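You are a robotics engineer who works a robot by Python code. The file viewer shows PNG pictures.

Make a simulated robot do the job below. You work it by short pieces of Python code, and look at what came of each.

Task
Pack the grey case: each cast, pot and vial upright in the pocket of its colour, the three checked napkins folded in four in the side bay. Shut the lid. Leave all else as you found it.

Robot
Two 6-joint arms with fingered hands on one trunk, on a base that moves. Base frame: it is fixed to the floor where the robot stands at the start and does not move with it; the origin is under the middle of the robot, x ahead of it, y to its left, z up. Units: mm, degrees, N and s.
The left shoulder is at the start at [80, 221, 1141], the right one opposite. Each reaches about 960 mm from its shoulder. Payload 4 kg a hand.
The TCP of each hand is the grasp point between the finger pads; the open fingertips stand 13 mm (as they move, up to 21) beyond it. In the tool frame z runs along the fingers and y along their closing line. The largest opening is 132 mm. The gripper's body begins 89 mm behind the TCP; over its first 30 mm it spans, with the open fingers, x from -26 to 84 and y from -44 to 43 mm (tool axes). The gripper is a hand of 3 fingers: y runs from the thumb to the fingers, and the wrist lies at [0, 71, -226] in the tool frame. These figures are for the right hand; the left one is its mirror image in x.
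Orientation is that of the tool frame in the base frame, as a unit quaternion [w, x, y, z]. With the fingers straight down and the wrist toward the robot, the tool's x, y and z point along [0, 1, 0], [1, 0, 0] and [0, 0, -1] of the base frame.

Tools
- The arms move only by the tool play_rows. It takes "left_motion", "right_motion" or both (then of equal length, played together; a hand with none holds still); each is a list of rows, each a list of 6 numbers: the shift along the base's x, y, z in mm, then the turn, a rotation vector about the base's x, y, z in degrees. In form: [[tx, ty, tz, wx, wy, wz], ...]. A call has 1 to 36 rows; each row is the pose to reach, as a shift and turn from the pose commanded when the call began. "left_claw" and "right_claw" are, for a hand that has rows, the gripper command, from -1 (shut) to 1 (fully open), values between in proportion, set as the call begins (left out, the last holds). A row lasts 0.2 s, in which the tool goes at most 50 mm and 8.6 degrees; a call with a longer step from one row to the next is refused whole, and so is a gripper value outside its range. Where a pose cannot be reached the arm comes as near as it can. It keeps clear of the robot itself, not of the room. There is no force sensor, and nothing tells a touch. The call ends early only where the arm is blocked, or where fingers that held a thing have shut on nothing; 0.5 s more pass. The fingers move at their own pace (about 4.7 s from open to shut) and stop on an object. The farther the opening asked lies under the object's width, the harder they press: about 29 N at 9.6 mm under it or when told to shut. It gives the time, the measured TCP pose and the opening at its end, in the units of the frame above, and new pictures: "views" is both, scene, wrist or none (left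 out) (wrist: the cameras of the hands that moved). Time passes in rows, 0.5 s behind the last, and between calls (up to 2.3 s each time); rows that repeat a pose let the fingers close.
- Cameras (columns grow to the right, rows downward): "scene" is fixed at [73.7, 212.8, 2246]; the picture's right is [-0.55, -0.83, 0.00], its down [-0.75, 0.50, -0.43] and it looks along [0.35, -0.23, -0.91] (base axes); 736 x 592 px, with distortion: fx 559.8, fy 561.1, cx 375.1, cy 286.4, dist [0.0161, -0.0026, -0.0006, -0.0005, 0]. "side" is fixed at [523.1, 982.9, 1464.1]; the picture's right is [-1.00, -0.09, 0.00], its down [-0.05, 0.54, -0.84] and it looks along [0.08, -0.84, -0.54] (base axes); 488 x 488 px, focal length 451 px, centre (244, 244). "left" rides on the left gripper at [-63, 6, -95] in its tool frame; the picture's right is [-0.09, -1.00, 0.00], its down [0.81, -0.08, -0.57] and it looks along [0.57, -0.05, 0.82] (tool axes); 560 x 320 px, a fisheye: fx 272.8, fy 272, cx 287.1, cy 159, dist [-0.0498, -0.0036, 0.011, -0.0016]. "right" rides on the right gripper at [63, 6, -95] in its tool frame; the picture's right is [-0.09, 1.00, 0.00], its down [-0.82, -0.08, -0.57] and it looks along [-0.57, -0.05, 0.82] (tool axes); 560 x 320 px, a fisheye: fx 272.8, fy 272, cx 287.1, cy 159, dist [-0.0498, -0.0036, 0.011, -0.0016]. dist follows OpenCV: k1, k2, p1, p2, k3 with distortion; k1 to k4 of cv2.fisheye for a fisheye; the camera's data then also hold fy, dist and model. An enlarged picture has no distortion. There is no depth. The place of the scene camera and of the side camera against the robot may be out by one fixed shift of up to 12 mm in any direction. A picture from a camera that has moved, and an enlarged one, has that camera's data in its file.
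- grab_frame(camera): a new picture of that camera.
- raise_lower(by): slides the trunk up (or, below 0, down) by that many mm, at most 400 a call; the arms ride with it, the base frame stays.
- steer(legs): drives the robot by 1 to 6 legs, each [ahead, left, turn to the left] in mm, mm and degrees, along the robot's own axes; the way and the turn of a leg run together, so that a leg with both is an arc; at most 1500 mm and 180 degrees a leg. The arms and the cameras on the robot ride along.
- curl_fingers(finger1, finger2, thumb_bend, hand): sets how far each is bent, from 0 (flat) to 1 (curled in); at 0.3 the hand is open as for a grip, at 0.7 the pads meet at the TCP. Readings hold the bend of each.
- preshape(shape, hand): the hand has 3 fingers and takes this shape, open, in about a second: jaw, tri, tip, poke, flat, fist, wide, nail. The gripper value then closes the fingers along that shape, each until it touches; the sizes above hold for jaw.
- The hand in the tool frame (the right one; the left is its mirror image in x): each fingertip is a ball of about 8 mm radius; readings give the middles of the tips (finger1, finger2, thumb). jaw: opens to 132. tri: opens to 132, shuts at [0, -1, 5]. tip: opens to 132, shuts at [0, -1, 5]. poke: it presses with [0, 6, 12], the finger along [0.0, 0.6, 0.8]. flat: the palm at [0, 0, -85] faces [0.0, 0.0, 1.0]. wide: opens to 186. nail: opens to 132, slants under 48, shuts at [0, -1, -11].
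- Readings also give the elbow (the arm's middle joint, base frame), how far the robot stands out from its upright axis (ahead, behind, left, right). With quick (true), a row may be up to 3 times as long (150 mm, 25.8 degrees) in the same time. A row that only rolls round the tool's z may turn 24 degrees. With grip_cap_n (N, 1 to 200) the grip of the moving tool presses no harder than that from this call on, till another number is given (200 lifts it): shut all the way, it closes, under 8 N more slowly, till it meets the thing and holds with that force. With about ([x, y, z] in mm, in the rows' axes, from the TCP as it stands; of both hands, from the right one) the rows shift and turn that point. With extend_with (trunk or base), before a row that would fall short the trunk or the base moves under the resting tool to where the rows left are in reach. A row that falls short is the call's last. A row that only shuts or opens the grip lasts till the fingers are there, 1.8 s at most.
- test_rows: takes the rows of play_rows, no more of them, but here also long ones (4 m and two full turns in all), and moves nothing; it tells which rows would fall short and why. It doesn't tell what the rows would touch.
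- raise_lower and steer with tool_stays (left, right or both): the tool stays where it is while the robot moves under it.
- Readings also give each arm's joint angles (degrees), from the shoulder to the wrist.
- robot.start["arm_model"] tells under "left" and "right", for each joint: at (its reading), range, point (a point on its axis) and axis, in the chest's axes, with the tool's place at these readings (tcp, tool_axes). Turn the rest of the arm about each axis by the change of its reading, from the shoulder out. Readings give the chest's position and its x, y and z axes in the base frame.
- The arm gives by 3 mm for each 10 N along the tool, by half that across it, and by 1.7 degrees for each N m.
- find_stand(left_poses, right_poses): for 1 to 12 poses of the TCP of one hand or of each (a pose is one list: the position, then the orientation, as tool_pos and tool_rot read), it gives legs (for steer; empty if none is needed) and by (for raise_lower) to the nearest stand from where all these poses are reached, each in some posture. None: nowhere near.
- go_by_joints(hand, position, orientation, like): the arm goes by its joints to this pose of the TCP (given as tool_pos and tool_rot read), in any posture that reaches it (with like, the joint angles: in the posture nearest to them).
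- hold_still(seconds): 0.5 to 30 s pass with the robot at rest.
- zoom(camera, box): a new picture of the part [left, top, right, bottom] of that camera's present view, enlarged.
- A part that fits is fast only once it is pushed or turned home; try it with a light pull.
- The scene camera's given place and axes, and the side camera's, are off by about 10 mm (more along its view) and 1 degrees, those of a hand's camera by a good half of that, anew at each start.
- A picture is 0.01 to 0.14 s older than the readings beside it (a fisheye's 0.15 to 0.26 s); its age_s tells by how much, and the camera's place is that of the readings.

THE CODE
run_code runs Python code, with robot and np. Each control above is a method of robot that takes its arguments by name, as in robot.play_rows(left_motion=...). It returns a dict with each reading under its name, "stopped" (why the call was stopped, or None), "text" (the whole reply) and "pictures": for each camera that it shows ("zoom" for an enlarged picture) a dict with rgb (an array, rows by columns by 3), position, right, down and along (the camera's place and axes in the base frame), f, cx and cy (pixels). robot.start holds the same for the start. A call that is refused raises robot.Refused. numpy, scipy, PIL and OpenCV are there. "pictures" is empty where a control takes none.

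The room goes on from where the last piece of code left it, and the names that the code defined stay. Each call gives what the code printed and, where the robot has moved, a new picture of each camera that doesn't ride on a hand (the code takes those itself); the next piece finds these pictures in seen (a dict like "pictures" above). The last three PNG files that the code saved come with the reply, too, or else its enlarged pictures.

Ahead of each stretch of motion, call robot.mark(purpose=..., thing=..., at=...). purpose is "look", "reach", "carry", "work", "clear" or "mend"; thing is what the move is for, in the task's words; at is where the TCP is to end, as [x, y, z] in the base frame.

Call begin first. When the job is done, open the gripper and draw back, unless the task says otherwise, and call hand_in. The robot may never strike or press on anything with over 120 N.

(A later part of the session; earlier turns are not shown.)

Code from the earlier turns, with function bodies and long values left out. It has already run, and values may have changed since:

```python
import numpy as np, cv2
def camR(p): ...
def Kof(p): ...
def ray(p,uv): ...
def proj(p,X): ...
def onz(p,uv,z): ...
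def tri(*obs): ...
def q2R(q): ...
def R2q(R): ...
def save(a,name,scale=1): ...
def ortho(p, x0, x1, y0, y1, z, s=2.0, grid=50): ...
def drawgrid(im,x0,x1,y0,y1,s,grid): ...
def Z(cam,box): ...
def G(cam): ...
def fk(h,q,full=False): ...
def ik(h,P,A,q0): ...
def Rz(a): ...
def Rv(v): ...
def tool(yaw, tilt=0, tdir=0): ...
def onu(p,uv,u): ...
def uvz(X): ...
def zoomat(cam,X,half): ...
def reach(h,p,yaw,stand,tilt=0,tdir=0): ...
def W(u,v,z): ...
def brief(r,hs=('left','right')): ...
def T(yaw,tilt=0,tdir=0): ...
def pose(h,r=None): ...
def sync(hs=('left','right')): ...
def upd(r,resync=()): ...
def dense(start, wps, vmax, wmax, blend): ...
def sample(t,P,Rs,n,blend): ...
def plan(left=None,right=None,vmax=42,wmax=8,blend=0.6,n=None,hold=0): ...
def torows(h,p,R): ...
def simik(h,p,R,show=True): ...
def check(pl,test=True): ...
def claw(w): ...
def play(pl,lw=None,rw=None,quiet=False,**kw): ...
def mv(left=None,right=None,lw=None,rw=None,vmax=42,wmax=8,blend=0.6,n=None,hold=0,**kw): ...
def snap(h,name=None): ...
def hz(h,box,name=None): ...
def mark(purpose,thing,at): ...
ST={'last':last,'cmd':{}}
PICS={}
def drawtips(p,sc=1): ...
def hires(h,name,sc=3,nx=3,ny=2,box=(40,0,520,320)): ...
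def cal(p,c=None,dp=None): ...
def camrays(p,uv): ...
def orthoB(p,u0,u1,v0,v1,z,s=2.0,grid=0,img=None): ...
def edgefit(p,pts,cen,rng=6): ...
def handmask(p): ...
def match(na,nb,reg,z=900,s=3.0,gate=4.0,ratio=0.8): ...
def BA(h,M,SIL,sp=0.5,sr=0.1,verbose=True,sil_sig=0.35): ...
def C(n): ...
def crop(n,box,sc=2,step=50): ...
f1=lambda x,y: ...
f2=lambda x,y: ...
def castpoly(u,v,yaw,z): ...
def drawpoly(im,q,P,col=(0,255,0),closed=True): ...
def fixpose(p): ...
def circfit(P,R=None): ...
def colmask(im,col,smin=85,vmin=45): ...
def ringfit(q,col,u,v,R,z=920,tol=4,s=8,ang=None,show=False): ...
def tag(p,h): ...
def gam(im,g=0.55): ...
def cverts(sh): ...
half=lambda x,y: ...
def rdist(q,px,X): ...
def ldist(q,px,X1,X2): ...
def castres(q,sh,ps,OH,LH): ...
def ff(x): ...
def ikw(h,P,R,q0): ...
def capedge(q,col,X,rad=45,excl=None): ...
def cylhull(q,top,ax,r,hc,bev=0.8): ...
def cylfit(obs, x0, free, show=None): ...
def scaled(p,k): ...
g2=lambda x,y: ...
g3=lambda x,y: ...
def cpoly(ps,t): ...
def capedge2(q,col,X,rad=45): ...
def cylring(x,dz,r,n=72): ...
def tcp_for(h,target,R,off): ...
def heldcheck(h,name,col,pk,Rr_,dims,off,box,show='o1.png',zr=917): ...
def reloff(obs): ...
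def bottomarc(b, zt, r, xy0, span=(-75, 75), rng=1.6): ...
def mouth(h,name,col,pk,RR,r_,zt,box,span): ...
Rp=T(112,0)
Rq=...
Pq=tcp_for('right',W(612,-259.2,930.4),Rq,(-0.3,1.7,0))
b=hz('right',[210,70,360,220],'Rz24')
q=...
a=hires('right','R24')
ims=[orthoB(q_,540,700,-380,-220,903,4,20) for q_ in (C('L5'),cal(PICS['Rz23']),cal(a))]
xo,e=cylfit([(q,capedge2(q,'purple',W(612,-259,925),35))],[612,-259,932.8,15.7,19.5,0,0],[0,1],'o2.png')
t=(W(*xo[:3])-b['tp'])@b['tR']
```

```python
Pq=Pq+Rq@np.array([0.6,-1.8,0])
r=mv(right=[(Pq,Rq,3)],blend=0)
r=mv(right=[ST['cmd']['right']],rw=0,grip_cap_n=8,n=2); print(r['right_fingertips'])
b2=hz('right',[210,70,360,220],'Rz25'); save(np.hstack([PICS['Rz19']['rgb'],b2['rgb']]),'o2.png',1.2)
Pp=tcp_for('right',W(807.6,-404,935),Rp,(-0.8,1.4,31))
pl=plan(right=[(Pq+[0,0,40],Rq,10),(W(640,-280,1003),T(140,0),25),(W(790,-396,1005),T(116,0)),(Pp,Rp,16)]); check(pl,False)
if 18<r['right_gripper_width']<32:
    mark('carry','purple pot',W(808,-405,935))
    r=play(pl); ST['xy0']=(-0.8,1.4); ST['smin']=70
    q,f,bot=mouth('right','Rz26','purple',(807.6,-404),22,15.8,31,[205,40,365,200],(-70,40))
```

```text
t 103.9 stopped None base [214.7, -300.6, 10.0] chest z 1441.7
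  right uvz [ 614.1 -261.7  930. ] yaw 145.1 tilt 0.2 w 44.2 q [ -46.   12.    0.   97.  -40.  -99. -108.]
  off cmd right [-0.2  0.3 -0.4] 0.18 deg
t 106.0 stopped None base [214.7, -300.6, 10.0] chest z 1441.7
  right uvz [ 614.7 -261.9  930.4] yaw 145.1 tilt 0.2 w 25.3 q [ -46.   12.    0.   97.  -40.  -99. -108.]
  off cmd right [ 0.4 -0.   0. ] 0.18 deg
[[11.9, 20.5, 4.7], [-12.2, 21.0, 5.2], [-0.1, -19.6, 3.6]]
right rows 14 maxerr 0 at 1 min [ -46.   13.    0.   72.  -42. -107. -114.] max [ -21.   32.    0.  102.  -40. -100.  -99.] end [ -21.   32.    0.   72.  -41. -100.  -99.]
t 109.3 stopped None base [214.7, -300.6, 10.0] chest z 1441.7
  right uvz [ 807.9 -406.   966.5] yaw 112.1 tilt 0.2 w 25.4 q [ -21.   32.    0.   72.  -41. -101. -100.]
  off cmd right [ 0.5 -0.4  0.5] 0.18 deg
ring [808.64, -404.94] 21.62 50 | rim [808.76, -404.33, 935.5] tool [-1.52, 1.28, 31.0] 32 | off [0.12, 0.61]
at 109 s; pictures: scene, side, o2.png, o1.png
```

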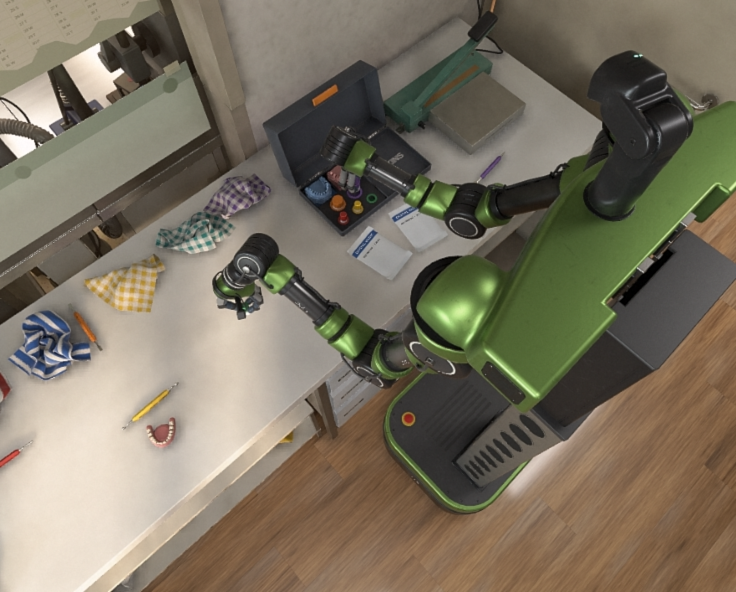

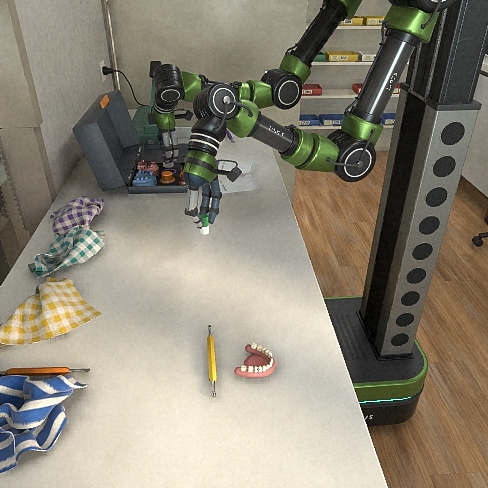

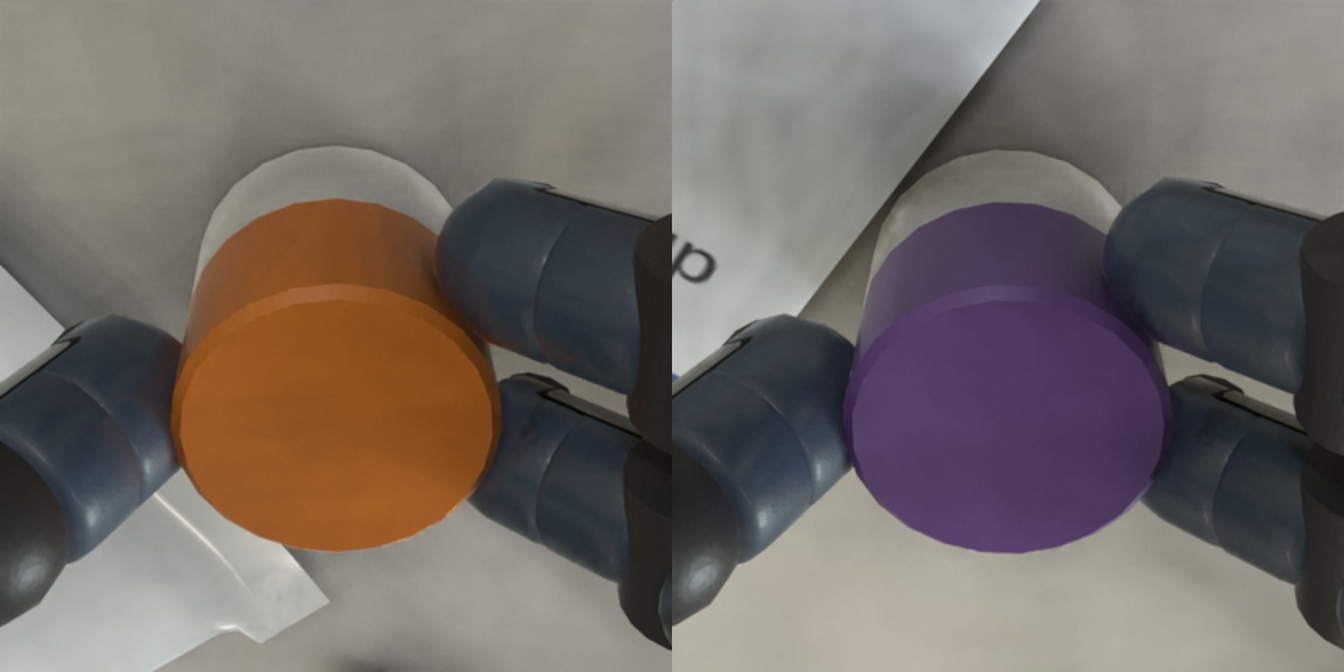

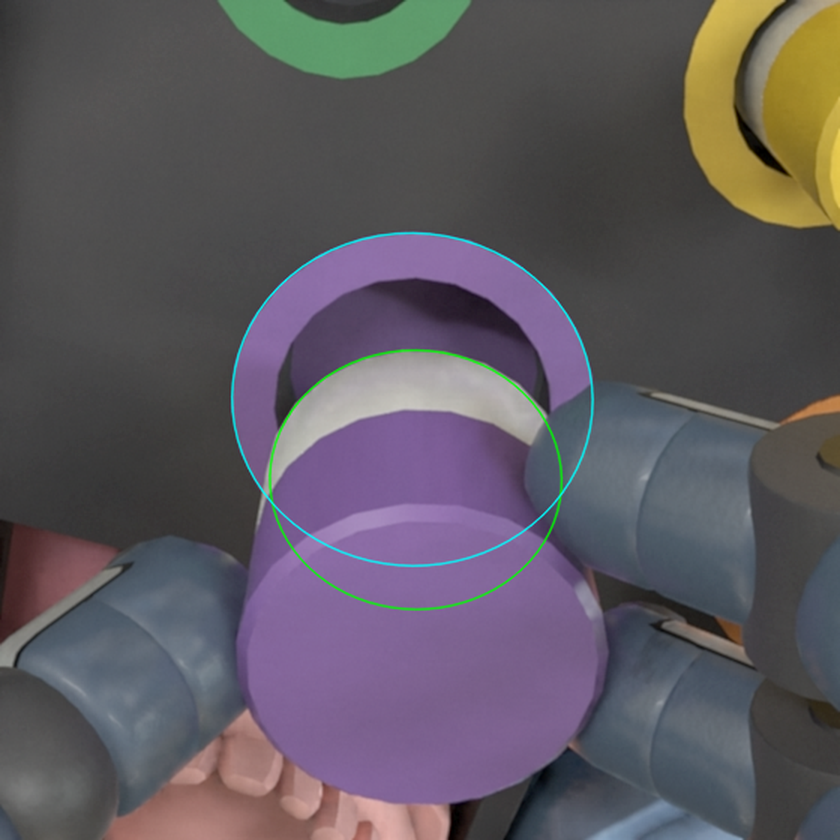

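```python
P0_=ST['cmd']['right'][0]+W(0.4,-0.4,-15.5)
r=mv(right=[(P0_,Rp,4)])
ST['xy0']=(-1.4,1.3); q,f,bot=mouth('right','Rz27','purple',(808.3,-404.6),22,15.8,31,[205,55,365,215],(-70,40))
sd=Z('side',[148,146,188,186]); save(gam(sd['rgb'],.7),'o2.png',1.5)
```

```text
t 110.5 stopped None base [214.7, -300.6, 10.0] chest z 1441.7
  right uvz [ 808.6 -406.3  950.7] yaw 112.1 tilt 0.2 w 25.4 q [-21.  32.   0.  70. -41. -99. -98.]
  off cmd right [ 0.9 -0.3  0.2] 0.20 deg
ring [807.53, -403.92] 21.71 45 | rim [809.59, -404.57, 919.7] tool [-1.54, 1.26, 31.0] 34 | off [2.07, -0.65]
at 111 s; pictures: scene, side, o1.png, o2.png
```

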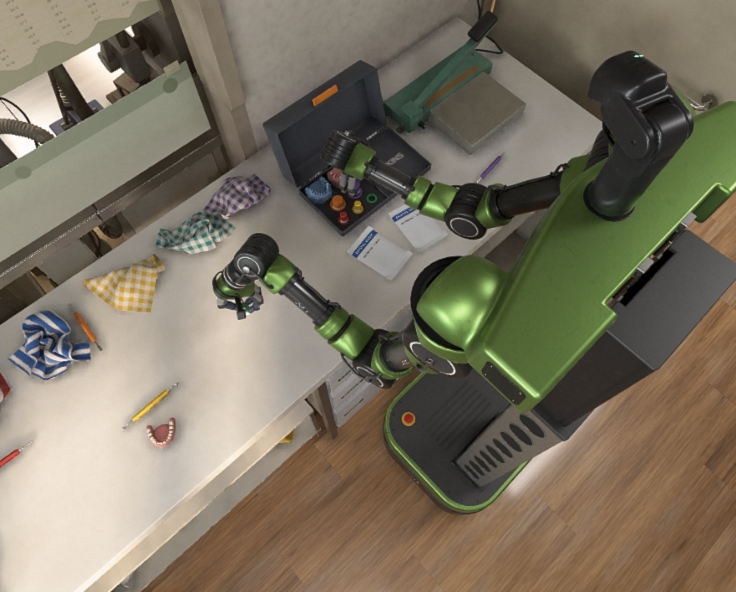

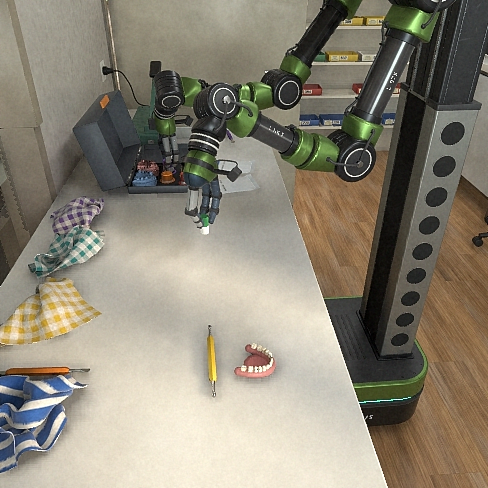

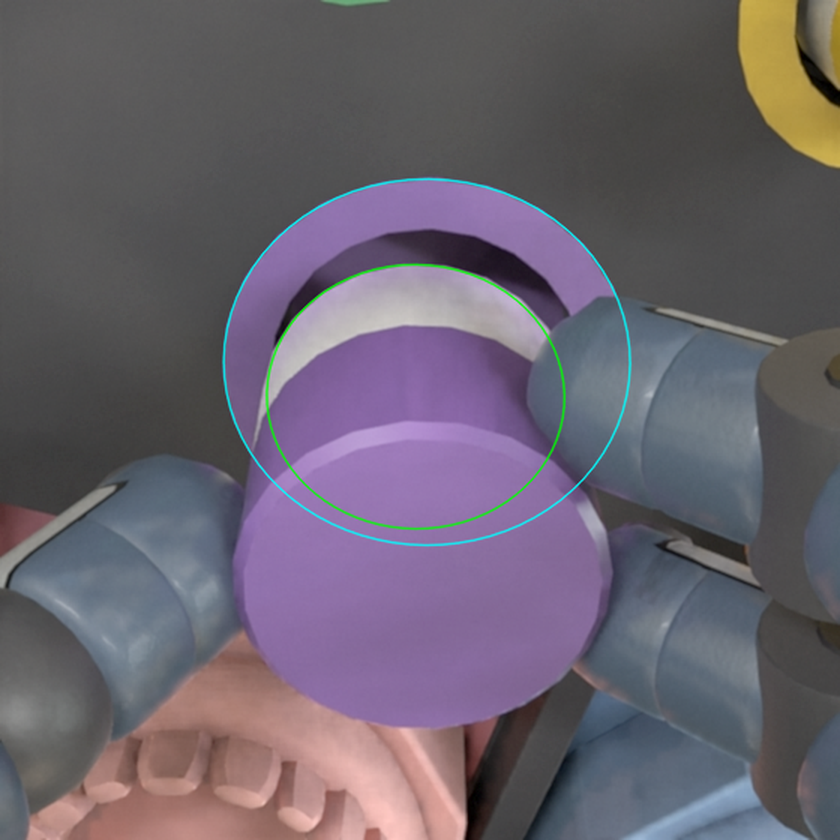

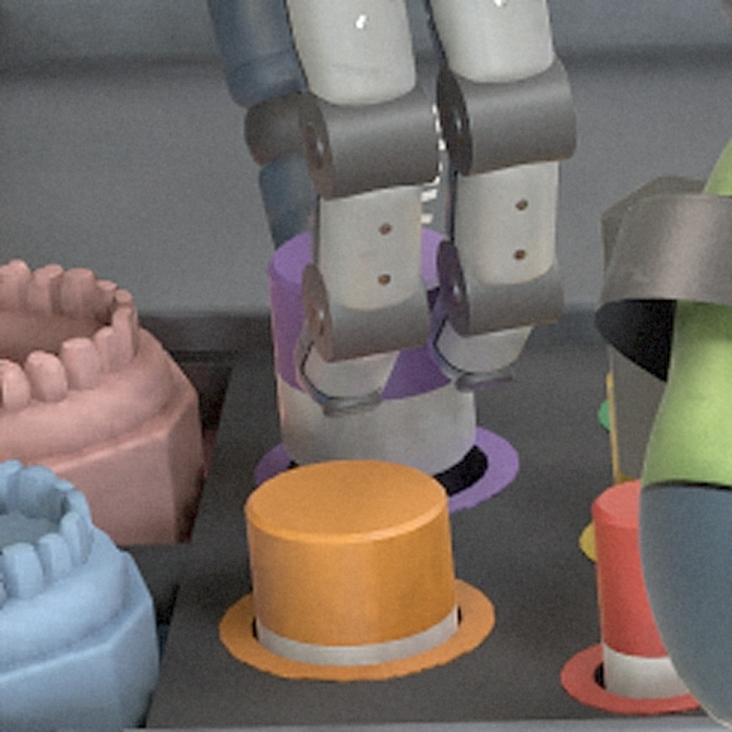

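```python
P0_=P0_+W(-1.1,0.8,0)
r=mv(right=[(P0_+[0,0,-0.5],Rp,1),(P0_+[0,0,-7.5],Rp,2.2)],blend=0.3)
b=hz('right',[205,55,365,215],'Rz28')
save(np.hstack([gam(PICS['Rz27']['rgb'],.75),gam(b['rgb'],.75)]),'o1.png',1.2)
```

```text
t 111.9 stopped None base [214.7, -300.6, 10.0] chest z 1441.7
  right uvz [ 807.4 -405.2  943.2] yaw 112.1 tilt 0.2 w 25.8 q [-21.  32.   0.  69. -41. -98. -97.]
  off cmd right [0.7 0.  0.2] 0.20 deg
at 112 s; pictures: scene, side, o1.png
```

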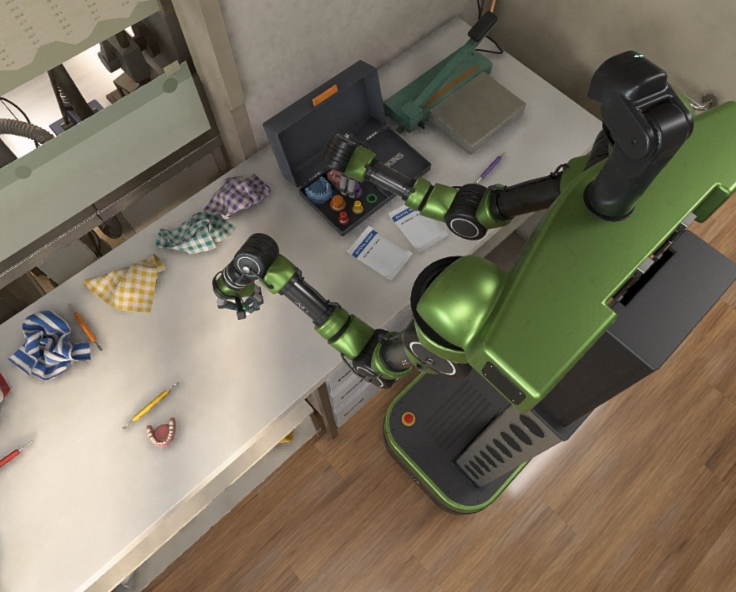

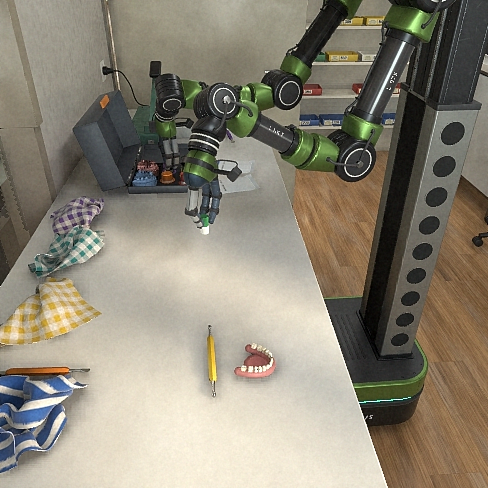

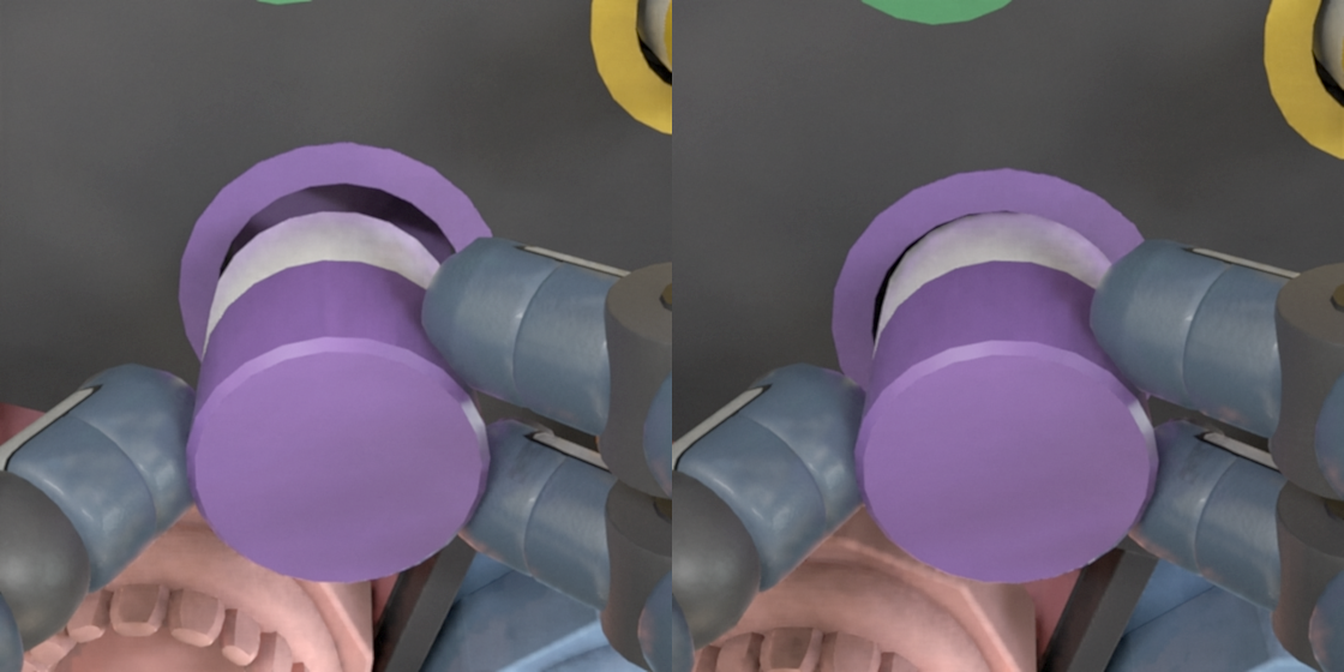

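```python
P1=P0_+W(0.2,-0.4,-15.8)
r=mv(right=[(P1,Rp,2.6)],blend=0.3)
if abs(pose('right')[0][2]-P1[2])<1.8:
    mark('clear','purple pot',P1+[0,0,50])
    r=mv(right=[ST['cmd']['right']],rw=37,n=2)
NZ={}
for n,box in (('yel',[75,235,175,325]),('teal',[148,190,246,270]),('pur',[190,160,288,235])):
    NZ[n]=Z('scene',box); save(NZ[n]['rgb'],n+'.png',1.5)
```

```text
t 113.1 stopped None base [214.7, -300.6, 10.0] chest z 1441.7
  right uvz [ 807.2 -406.2  934.8] yaw 112.1 tilt 0.2 w 25.8 q [-21.  32.   0.  68. -40. -97. -97.]
  off cmd right [ 0.3 -0.6  0.1] 0.20 deg
t 114.4 stopped None base [214.7, -300.6, 10.0] chest z 1441.7
  right uvz [ 807.1 -406.4  934.5] yaw 112.1 tilt 0.2 w 35.8 q [-21.  32.   0.  68. -40. -97. -96.]
  off cmd right [ 0.2 -0.8 -0.2] 0.20 deg
at 114 s; pictures: scene, side, yel.png, teal.png, pur.png
```

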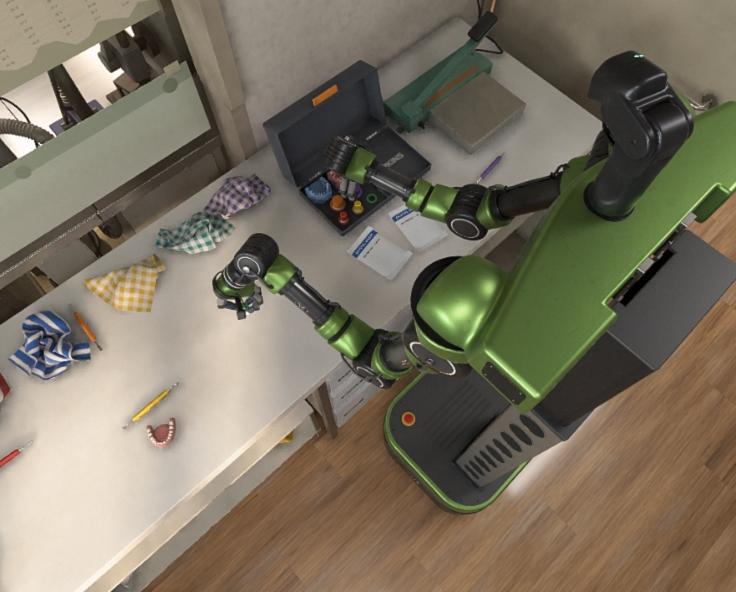

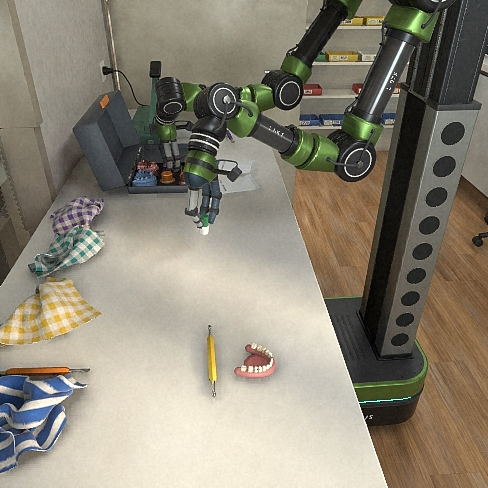

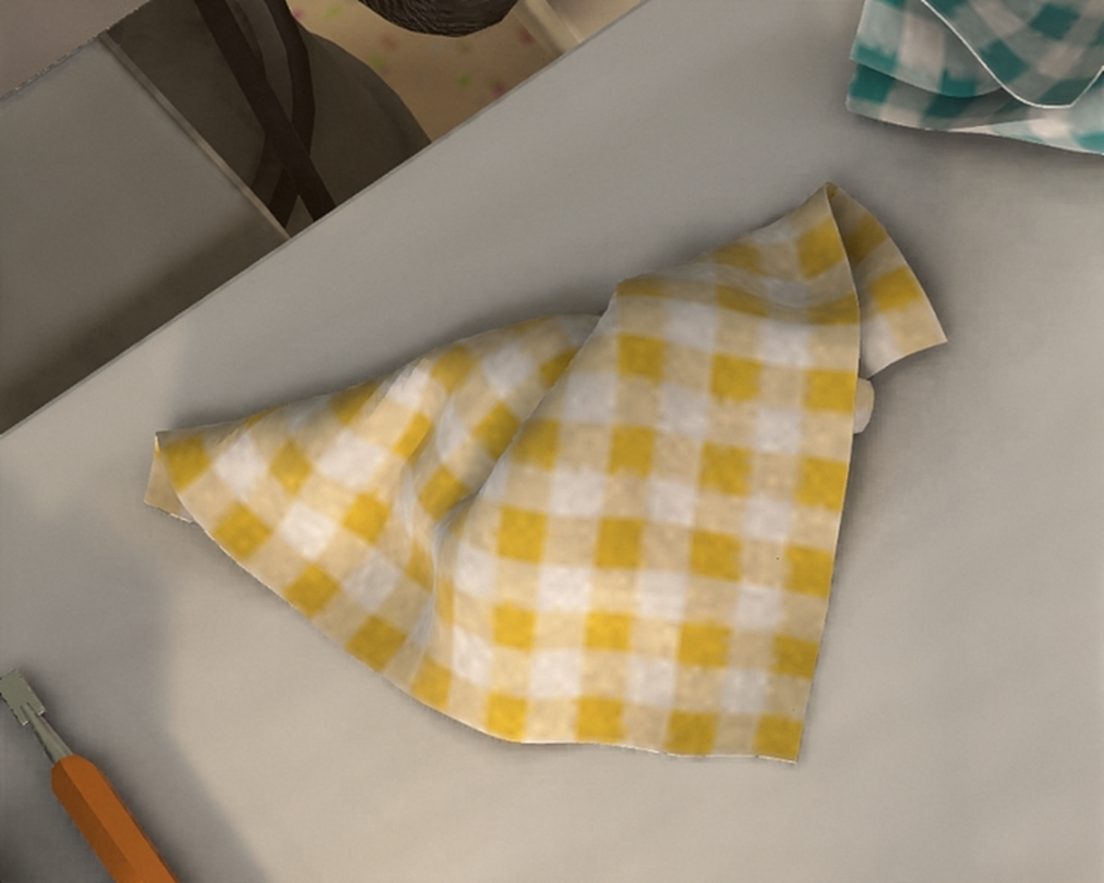

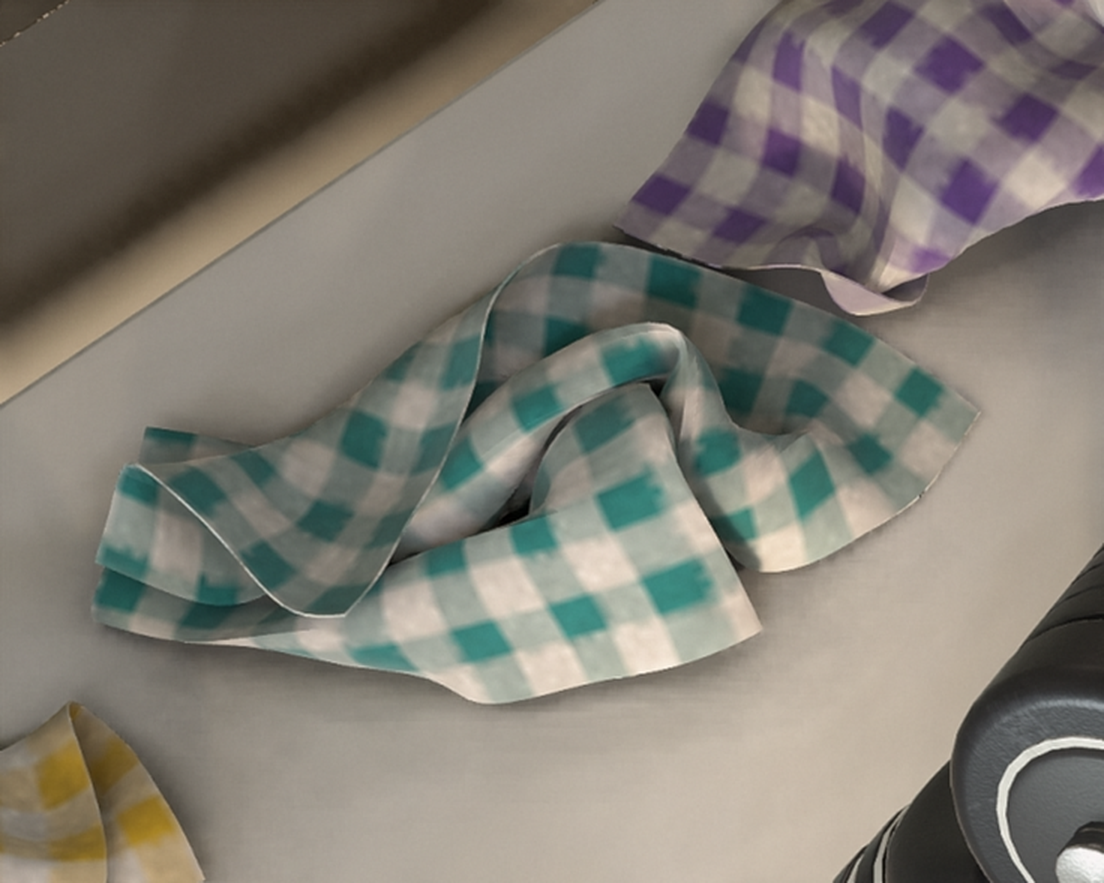

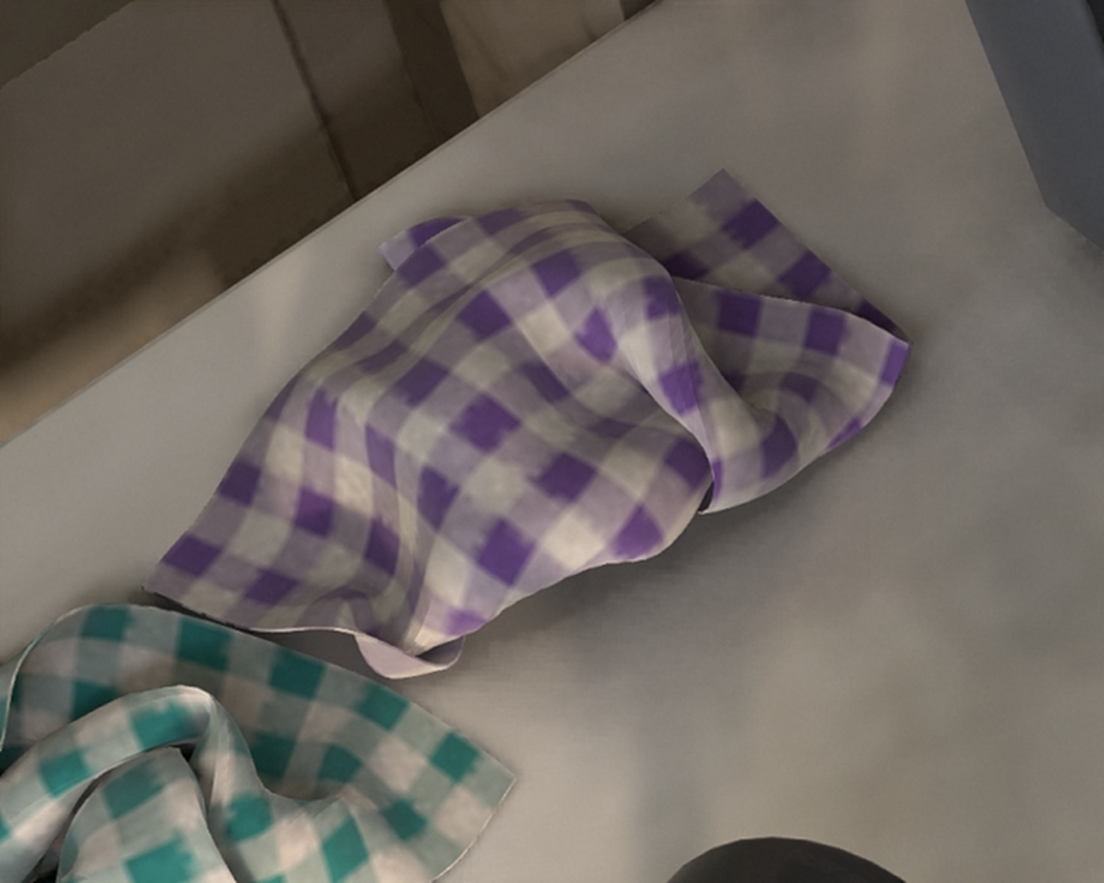

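```python
Rg2=T(-120,0); Pg2=tcp_for('left',W(759.2,-424,935),Rg2,(0.2,2.0,35))
pl=plan(right=[(P1+[0,0,50],Rp,16),(W(740,-480,1025),T(125,0)),(W(620,-630,1030),T(140,0),25)],left=[(W(705,20,1003),T(-120,0),10),(W(745,-340,1008),T(-120,0)),(W(758,-412,998),Rg2,25),(Pg2,Rg2,14)]); check(pl)
print(np.round([np.linalg.norm(a-b) for a,b in zip(pl['left'][0],pl['right'][0])]))
mark('carry','green vial',W(760,-422,938))
r=play(pl,rw=60); ST['xy0']=(0.2,2.0)
q,f,bot=mouth('left','Lz25','green',(759.2,-424),15,9.05,35.0,[230,50,350,170],(-75,30))
```

```text
left rows 17 maxerr 0 at 2 min [ -38.   13.    0.   61.  -43. -108. -140.] max [ 11.  39.   0. 108. -29. -91. -90.] end [ -38.   39.    0.   61.  -41. -102.  -90.]
right rows 17 maxerr 0 at 16 min [ -21.   -1.    0.   69.  -41. -103. -154.] max [  7.  32.   0. 131. -21. -95. -98.] end [   7.   -1.    0.  131.  -21.  -95. -154.]
every row is in reach
left fingertips at the last pose, as now bent (base frame): [[802.0, -300.0, 964.0], [826.0, -306.0, 965.0], [823.0, -279.0, 966.0]]
right fingertips at the last pose, as now bent (base frame): [[686.0, -518.0, 1025.0], [698.0, -498.0, 1025.0], [737.0, -535.0, 1026.0]]
[461. 450. 434. 405. 378. 356. 334. 310. 285. 261. 239. 223. 218. 218. 224. 239. 258.]
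t 119.2 stopped None base [214.7, -300.6, 10.0] chest z 1441.7
  left uvz [ 759.2 -423.3  969.8] yaw -120.2 tilt 0.3 w 9.4 q [ -38.   39.    0.   62.  -41. -103.  -91.]
  right uvz [ 620.5 -630.7 1030. ] yaw 139.9 tilt 0.4 w 59.5 q [   6.   -1.    0.  131.  -21.  -95. -154.]
  off cmd left [-0.8 -1.1 -0.2] 0.34 deg
  off cmd right [ 0.5 -0.7  0. ] 0.38 deg
ring [758.5, -424.55] 14.97 52 | rim [758.46, -423.7, 934.8] tool [-0.49, 0.59, 35.0] 36 | off [-0.03, 0.85]
at 119 s; pictures: scene, side, o1.png
```

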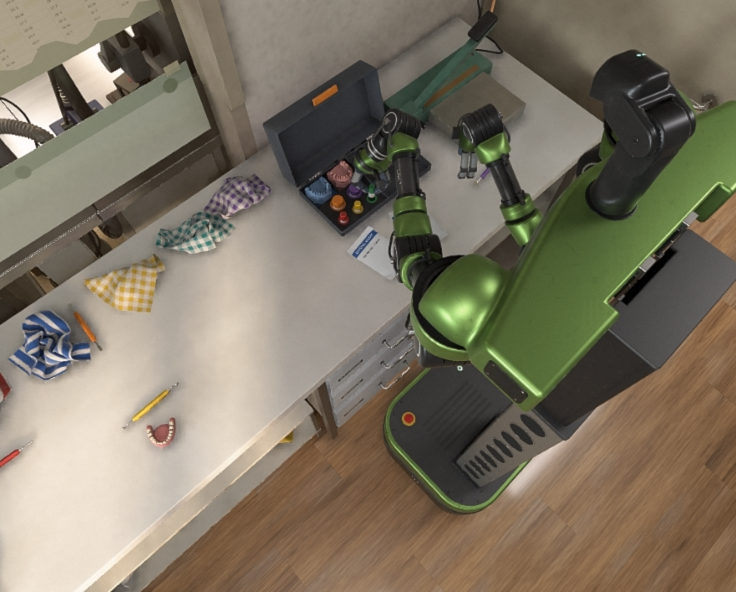

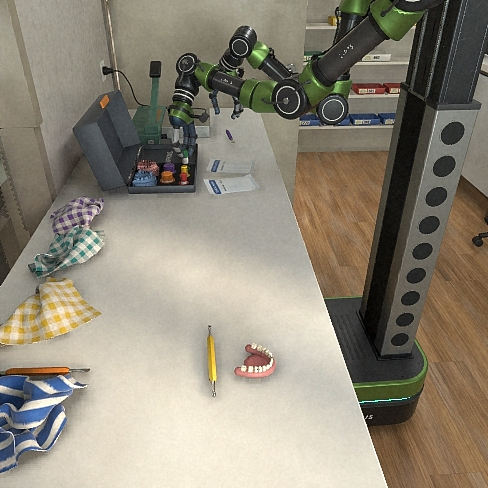

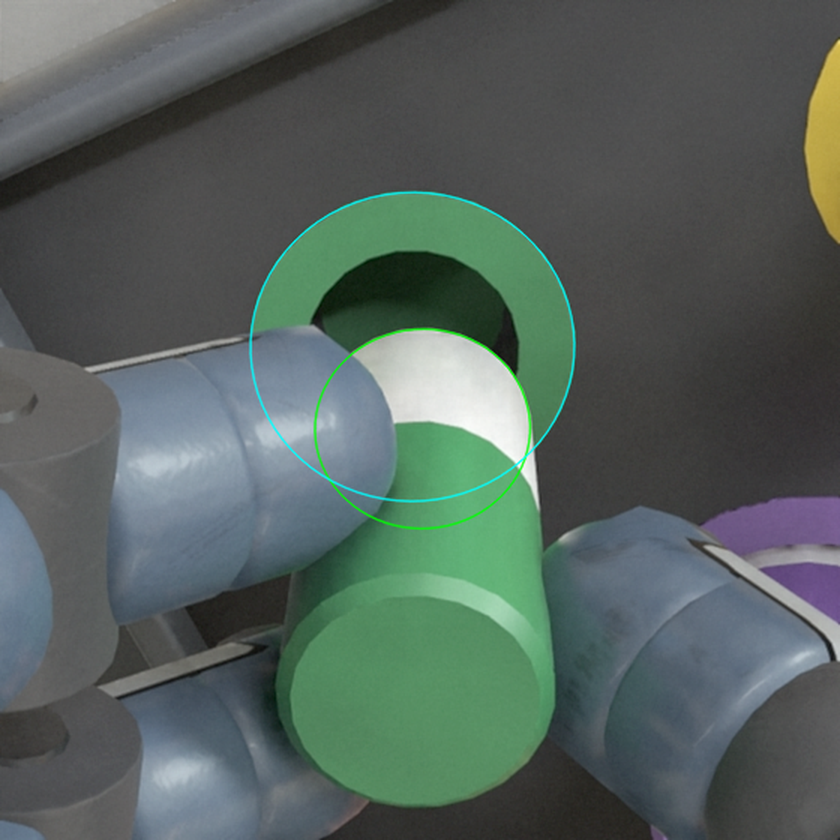

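```python
P0_=ST['cmd']['left'][0]+W(0.1,-0.6,-15)
r=mv(left=[(P0_,Rg2,4)]); ST['xy0']=(-0.5,0.6)
q,f,bot=mouth('left','Lz26','green',(758.5,-424.5),15,9.05,35.0,[230,55,350,175],(-75,30))
sc=Z('scene',[352,178,392,218]); save(gam(sc['rgb'],.7),'o2.png',1.3)
```

```text
t 121.2 stopped None base [214.7, -300.6, 10.0] chest z 1441.7
  left uvz [ 759.4 -422.5  954.9] yaw -120.2 tilt 0.3 w 9.4 q [ -38.   38.    0.   60.  -40. -101.  -89.]
  off cmd left [-0.8  0.3 -0.1] 0.34 deg
ring [758.34, -423.57] 15.05 48 | rim [758.62, -422.9, 919.9] tool [-0.47, 0.58, 35.0] 36 | off [0.28, 0.67]
at 121 s; pictures: scene, side, o1.png, o2.png
```

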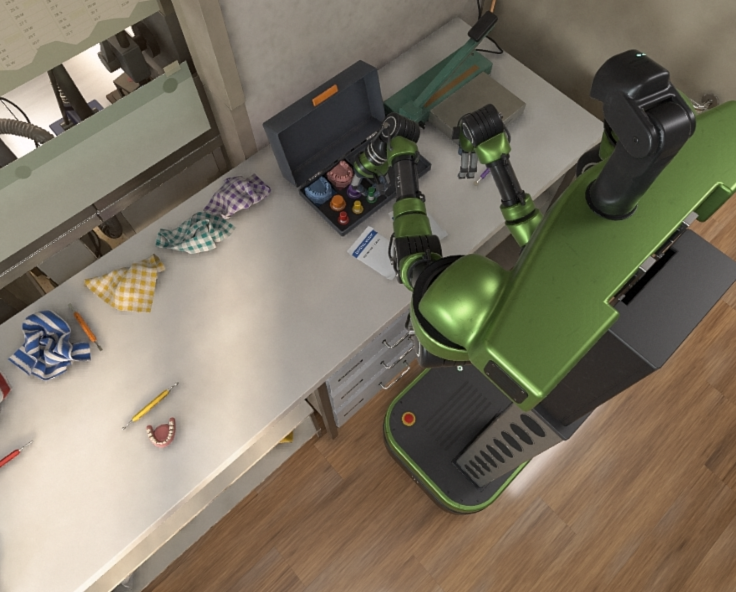

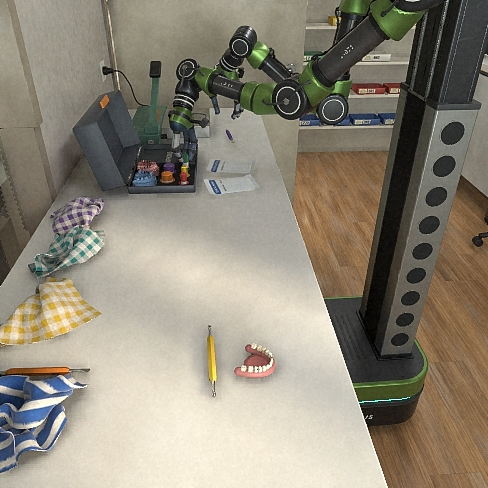

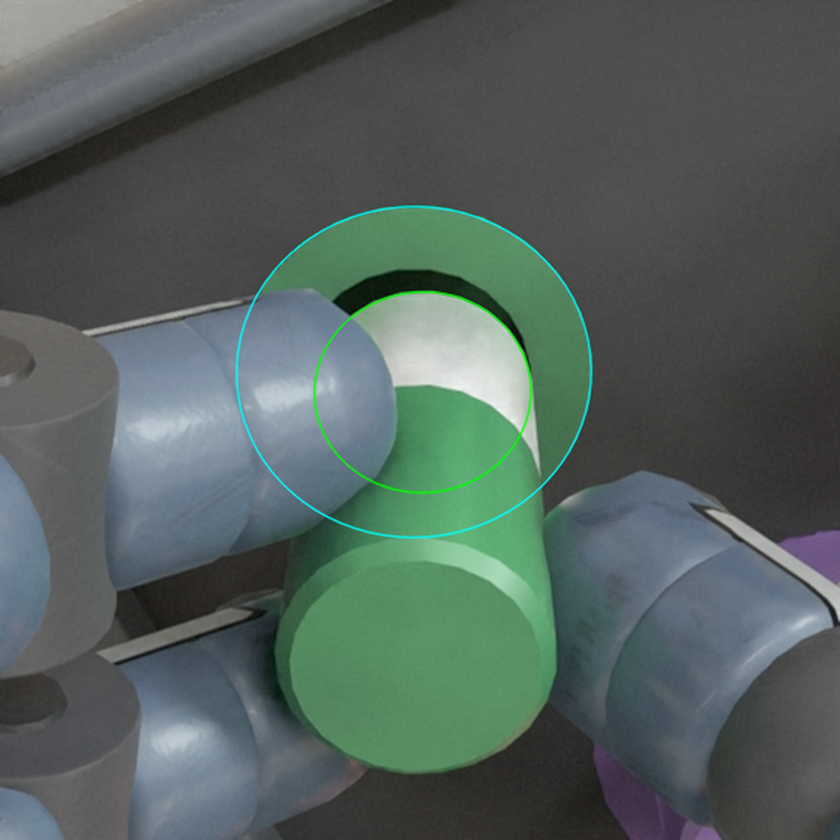

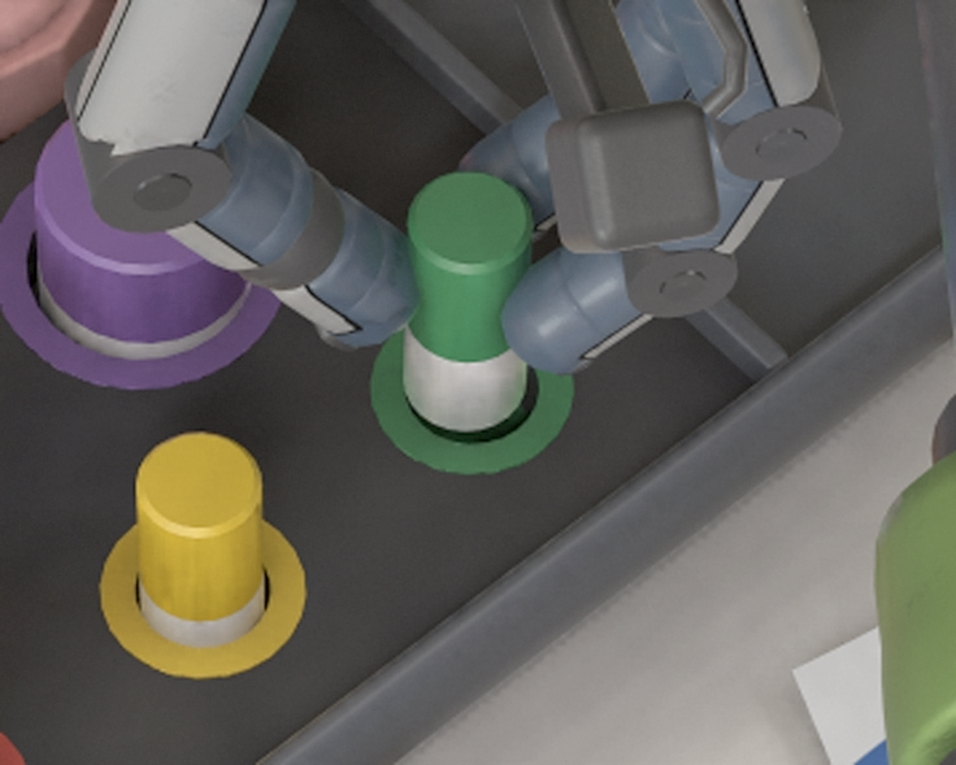

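```python
P0_=P0_+W(-0.4,-0.8,0)
r=mv(left=[(P0_+[0,0,-0.5],Rg2,1),(P0_+[0,0,-7.5],Rg2,2.2)],blend=0.3)
b=hz('left',[230,55,350,175],'Lz27')
save(np.hstack([gam(PICS['Lz26']['rgb'],.75),gam(b['rgb'],.75)]),'o1.png',1.2)
```

```text
t 122.8 stopped None base [214.7, -300.6, 10.0] chest z 1441.7
  left uvz [ 759.4 -423.6  946.8] yaw -120.2 tilt 0.2 w 9.1 q [ -38.   39.    0.   58.  -40. -100.  -88.]
  off cmd left [-0.4 -0.  -0.7] 0.32 deg
at 123 s; pictures: scene, side, o1.png
```

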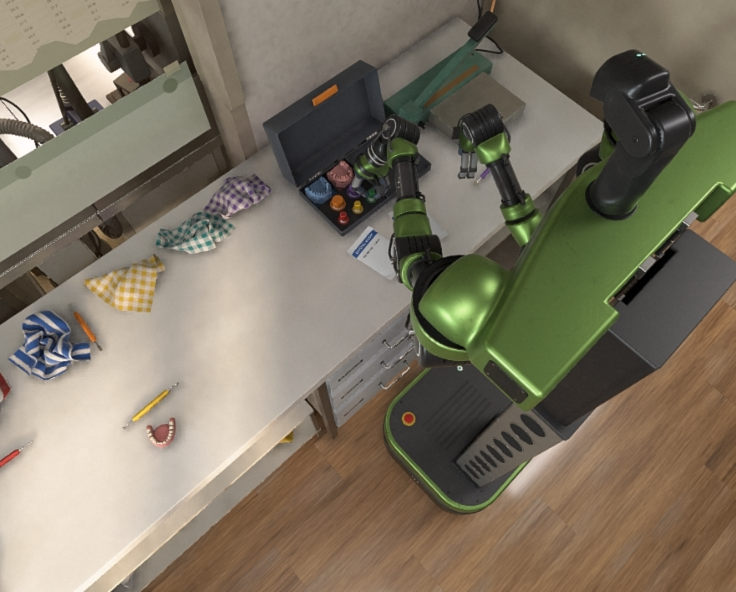

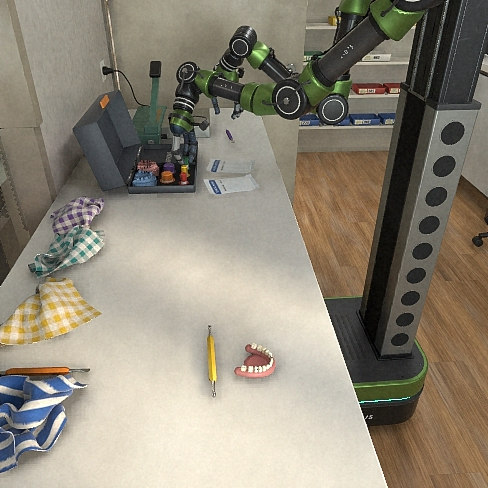

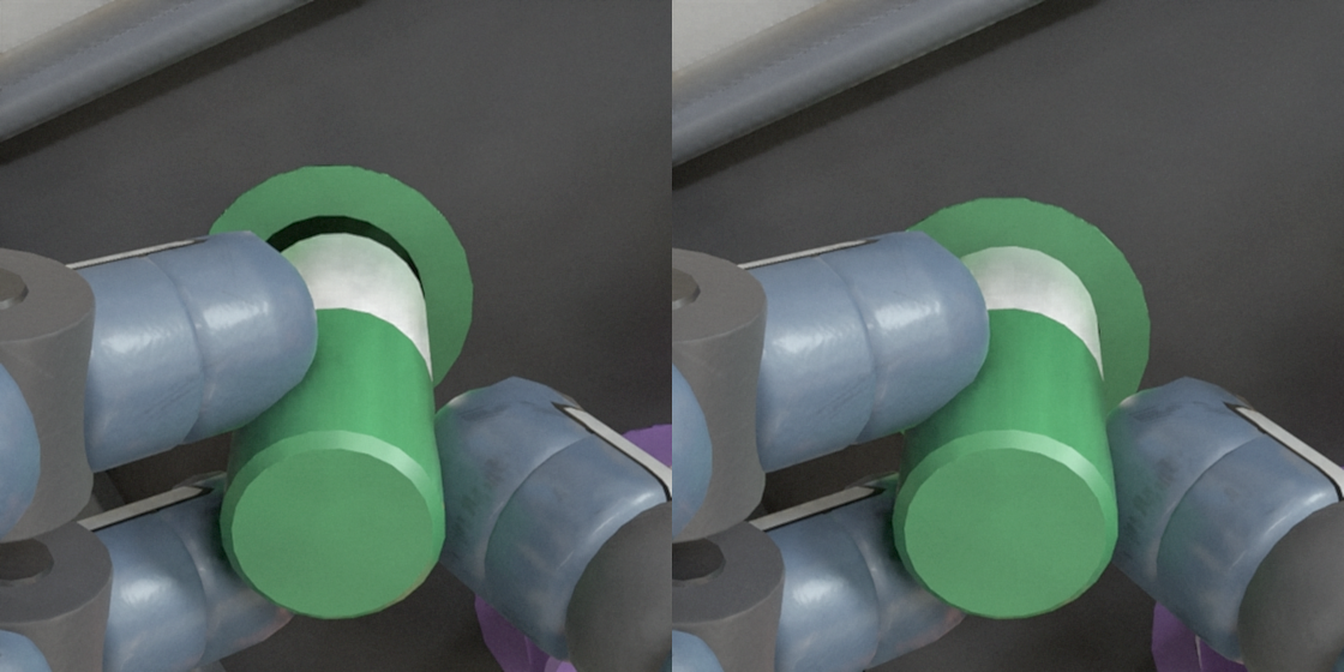

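```python
P1=P0_+W(0.2,0.2,-15.8)
r=mv(left=[(P1,Rg2,2.6)],blend=0.3)
if abs(pose('left')[0][2]-P1[2])<1.8:
    mark('clear','green vial',W(760,-190,1020))
    r=mv(left=[ST['cmd']['left']],lw=23,n=2)
    pl=plan(left=[(P1+[0,0,52],Rg2,15),(W(762,-380,1015),T(-126,0),30),(W(770,-175,1020),T(-155,0))]); check(pl,False)
    r=play(pl,lw=56)
    save(gam(Z('scene',[295,150,395,240])['rgb'],.75),'o1.png',1.4)
```

```text
t 124.1 stopped None base [214.7, -300.6, 10.0] chest z 1441.7
  left uvz [ 758.8 -423.3  939.2] yaw -120.2 tilt 0.3 w 9.0 q [-38.  38.   0.  57. -40. -99. -88.]
  off cmd left [-1.1  0.1  0. ] 0.34 deg
t 125.5 stopped None base [214.7, -300.6, 10.0] chest z 1441.7
  left uvz [ 758.8 -423.2  938.9] yaw -120.2 tilt 0.3 w 22.6 q [-38.  38.   0.  57. -40. -99. -88.]
  off cmd left [-1.1  0.2 -0.3] 0.34 deg
left rows 11 maxerr 0 at 9 min [ -38.   19.    0.   58.  -42. -105. -150.] max [-12.  39.   0. 102. -22. -87. -89.] end [ -12.   19.    0.  102.  -22.  -87. -150.]
t 129.1 stopped None base [214.7, -300.6, 10.0] chest z 1441.7
  left uvz [ 769.6 -175.1 1019.2] yaw -154.9 tilt 0.2 w 55.8 q [ -12.   19.    0.  102.  -22.  -88. -149.]
  off cmd left [-0.4 -0.1 -0.8] 0.25 deg
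at 129 s; pictures: scene, side, o1.png
```

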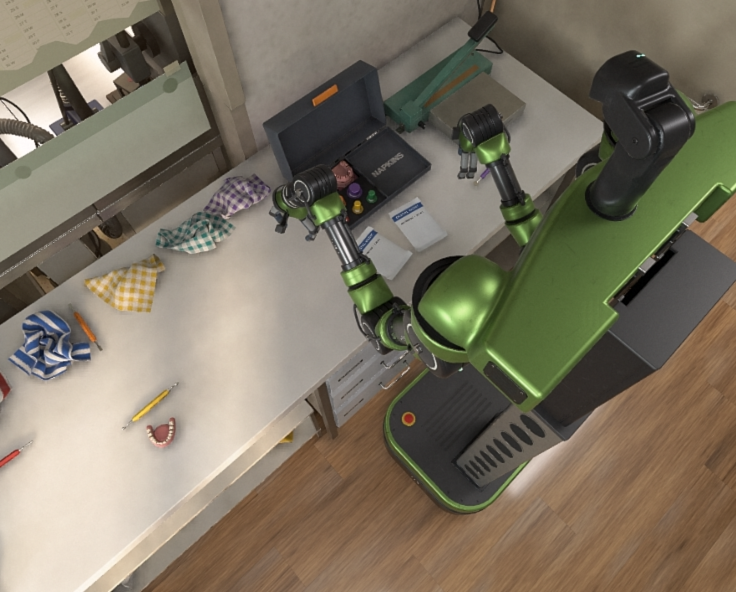

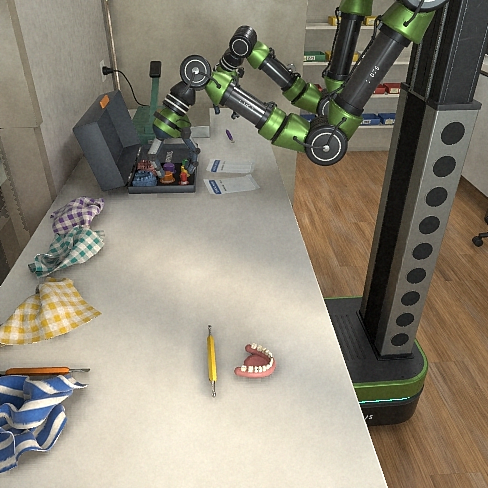

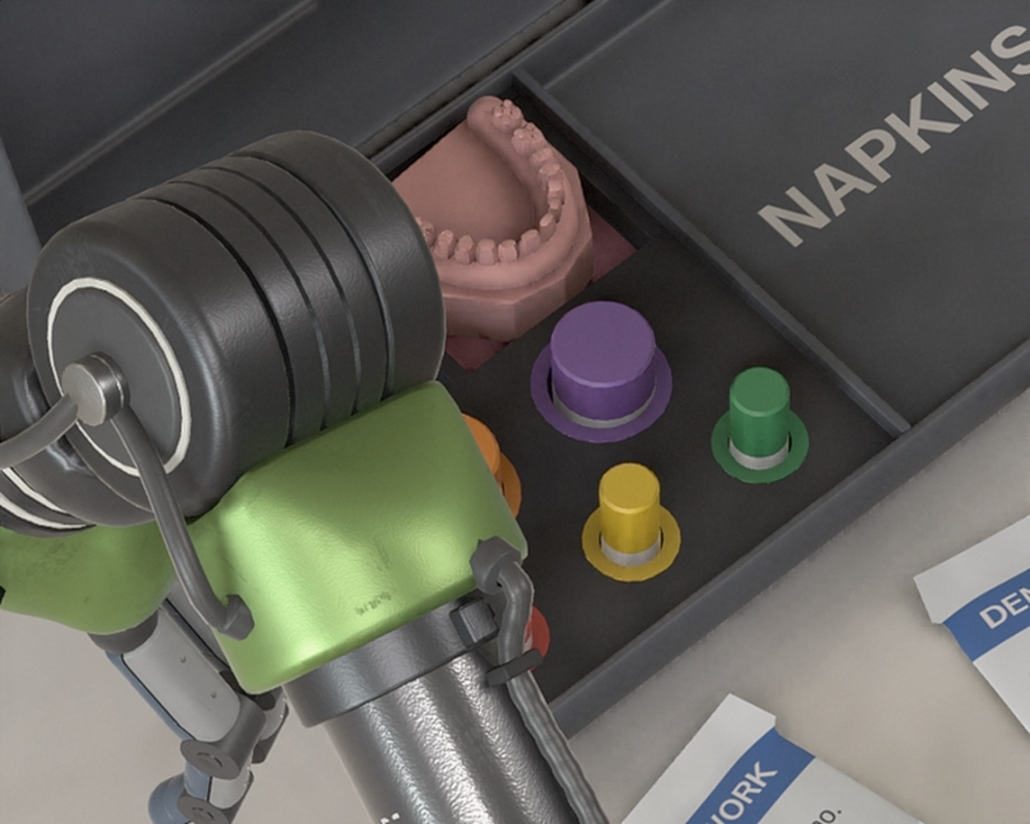

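```python
mark('reach','yellow napkin',W(890,200,915))
r=upd(robot.steer(legs=[[4,350,0]]),('left','right')); brief(r)
a=hires('left','L30'); b=hires('right','R30'); save(a['rgb'],'o1.png',.75); save(b['rgb'],'o2.png',.75)
```

```text
t 131.6 stopped None base [162.3, 43.1, 10.0] chest z 1441.7
  left uvz [ 771.6  171.3 1019.9] yaw -154.9 tilt 0.1 w 55.8 q [ -12.   19.    0.  102.  -22.  -88. -149.]
  right uvz [ 621.7 -283.8 1029.5] yaw 139.7 tilt 0.5 w 59.5 q [   6.   -1.    0.  131.  -21.  -95. -154.]
at 132 s; pictures: scene, side, o1.png, o2.png
```

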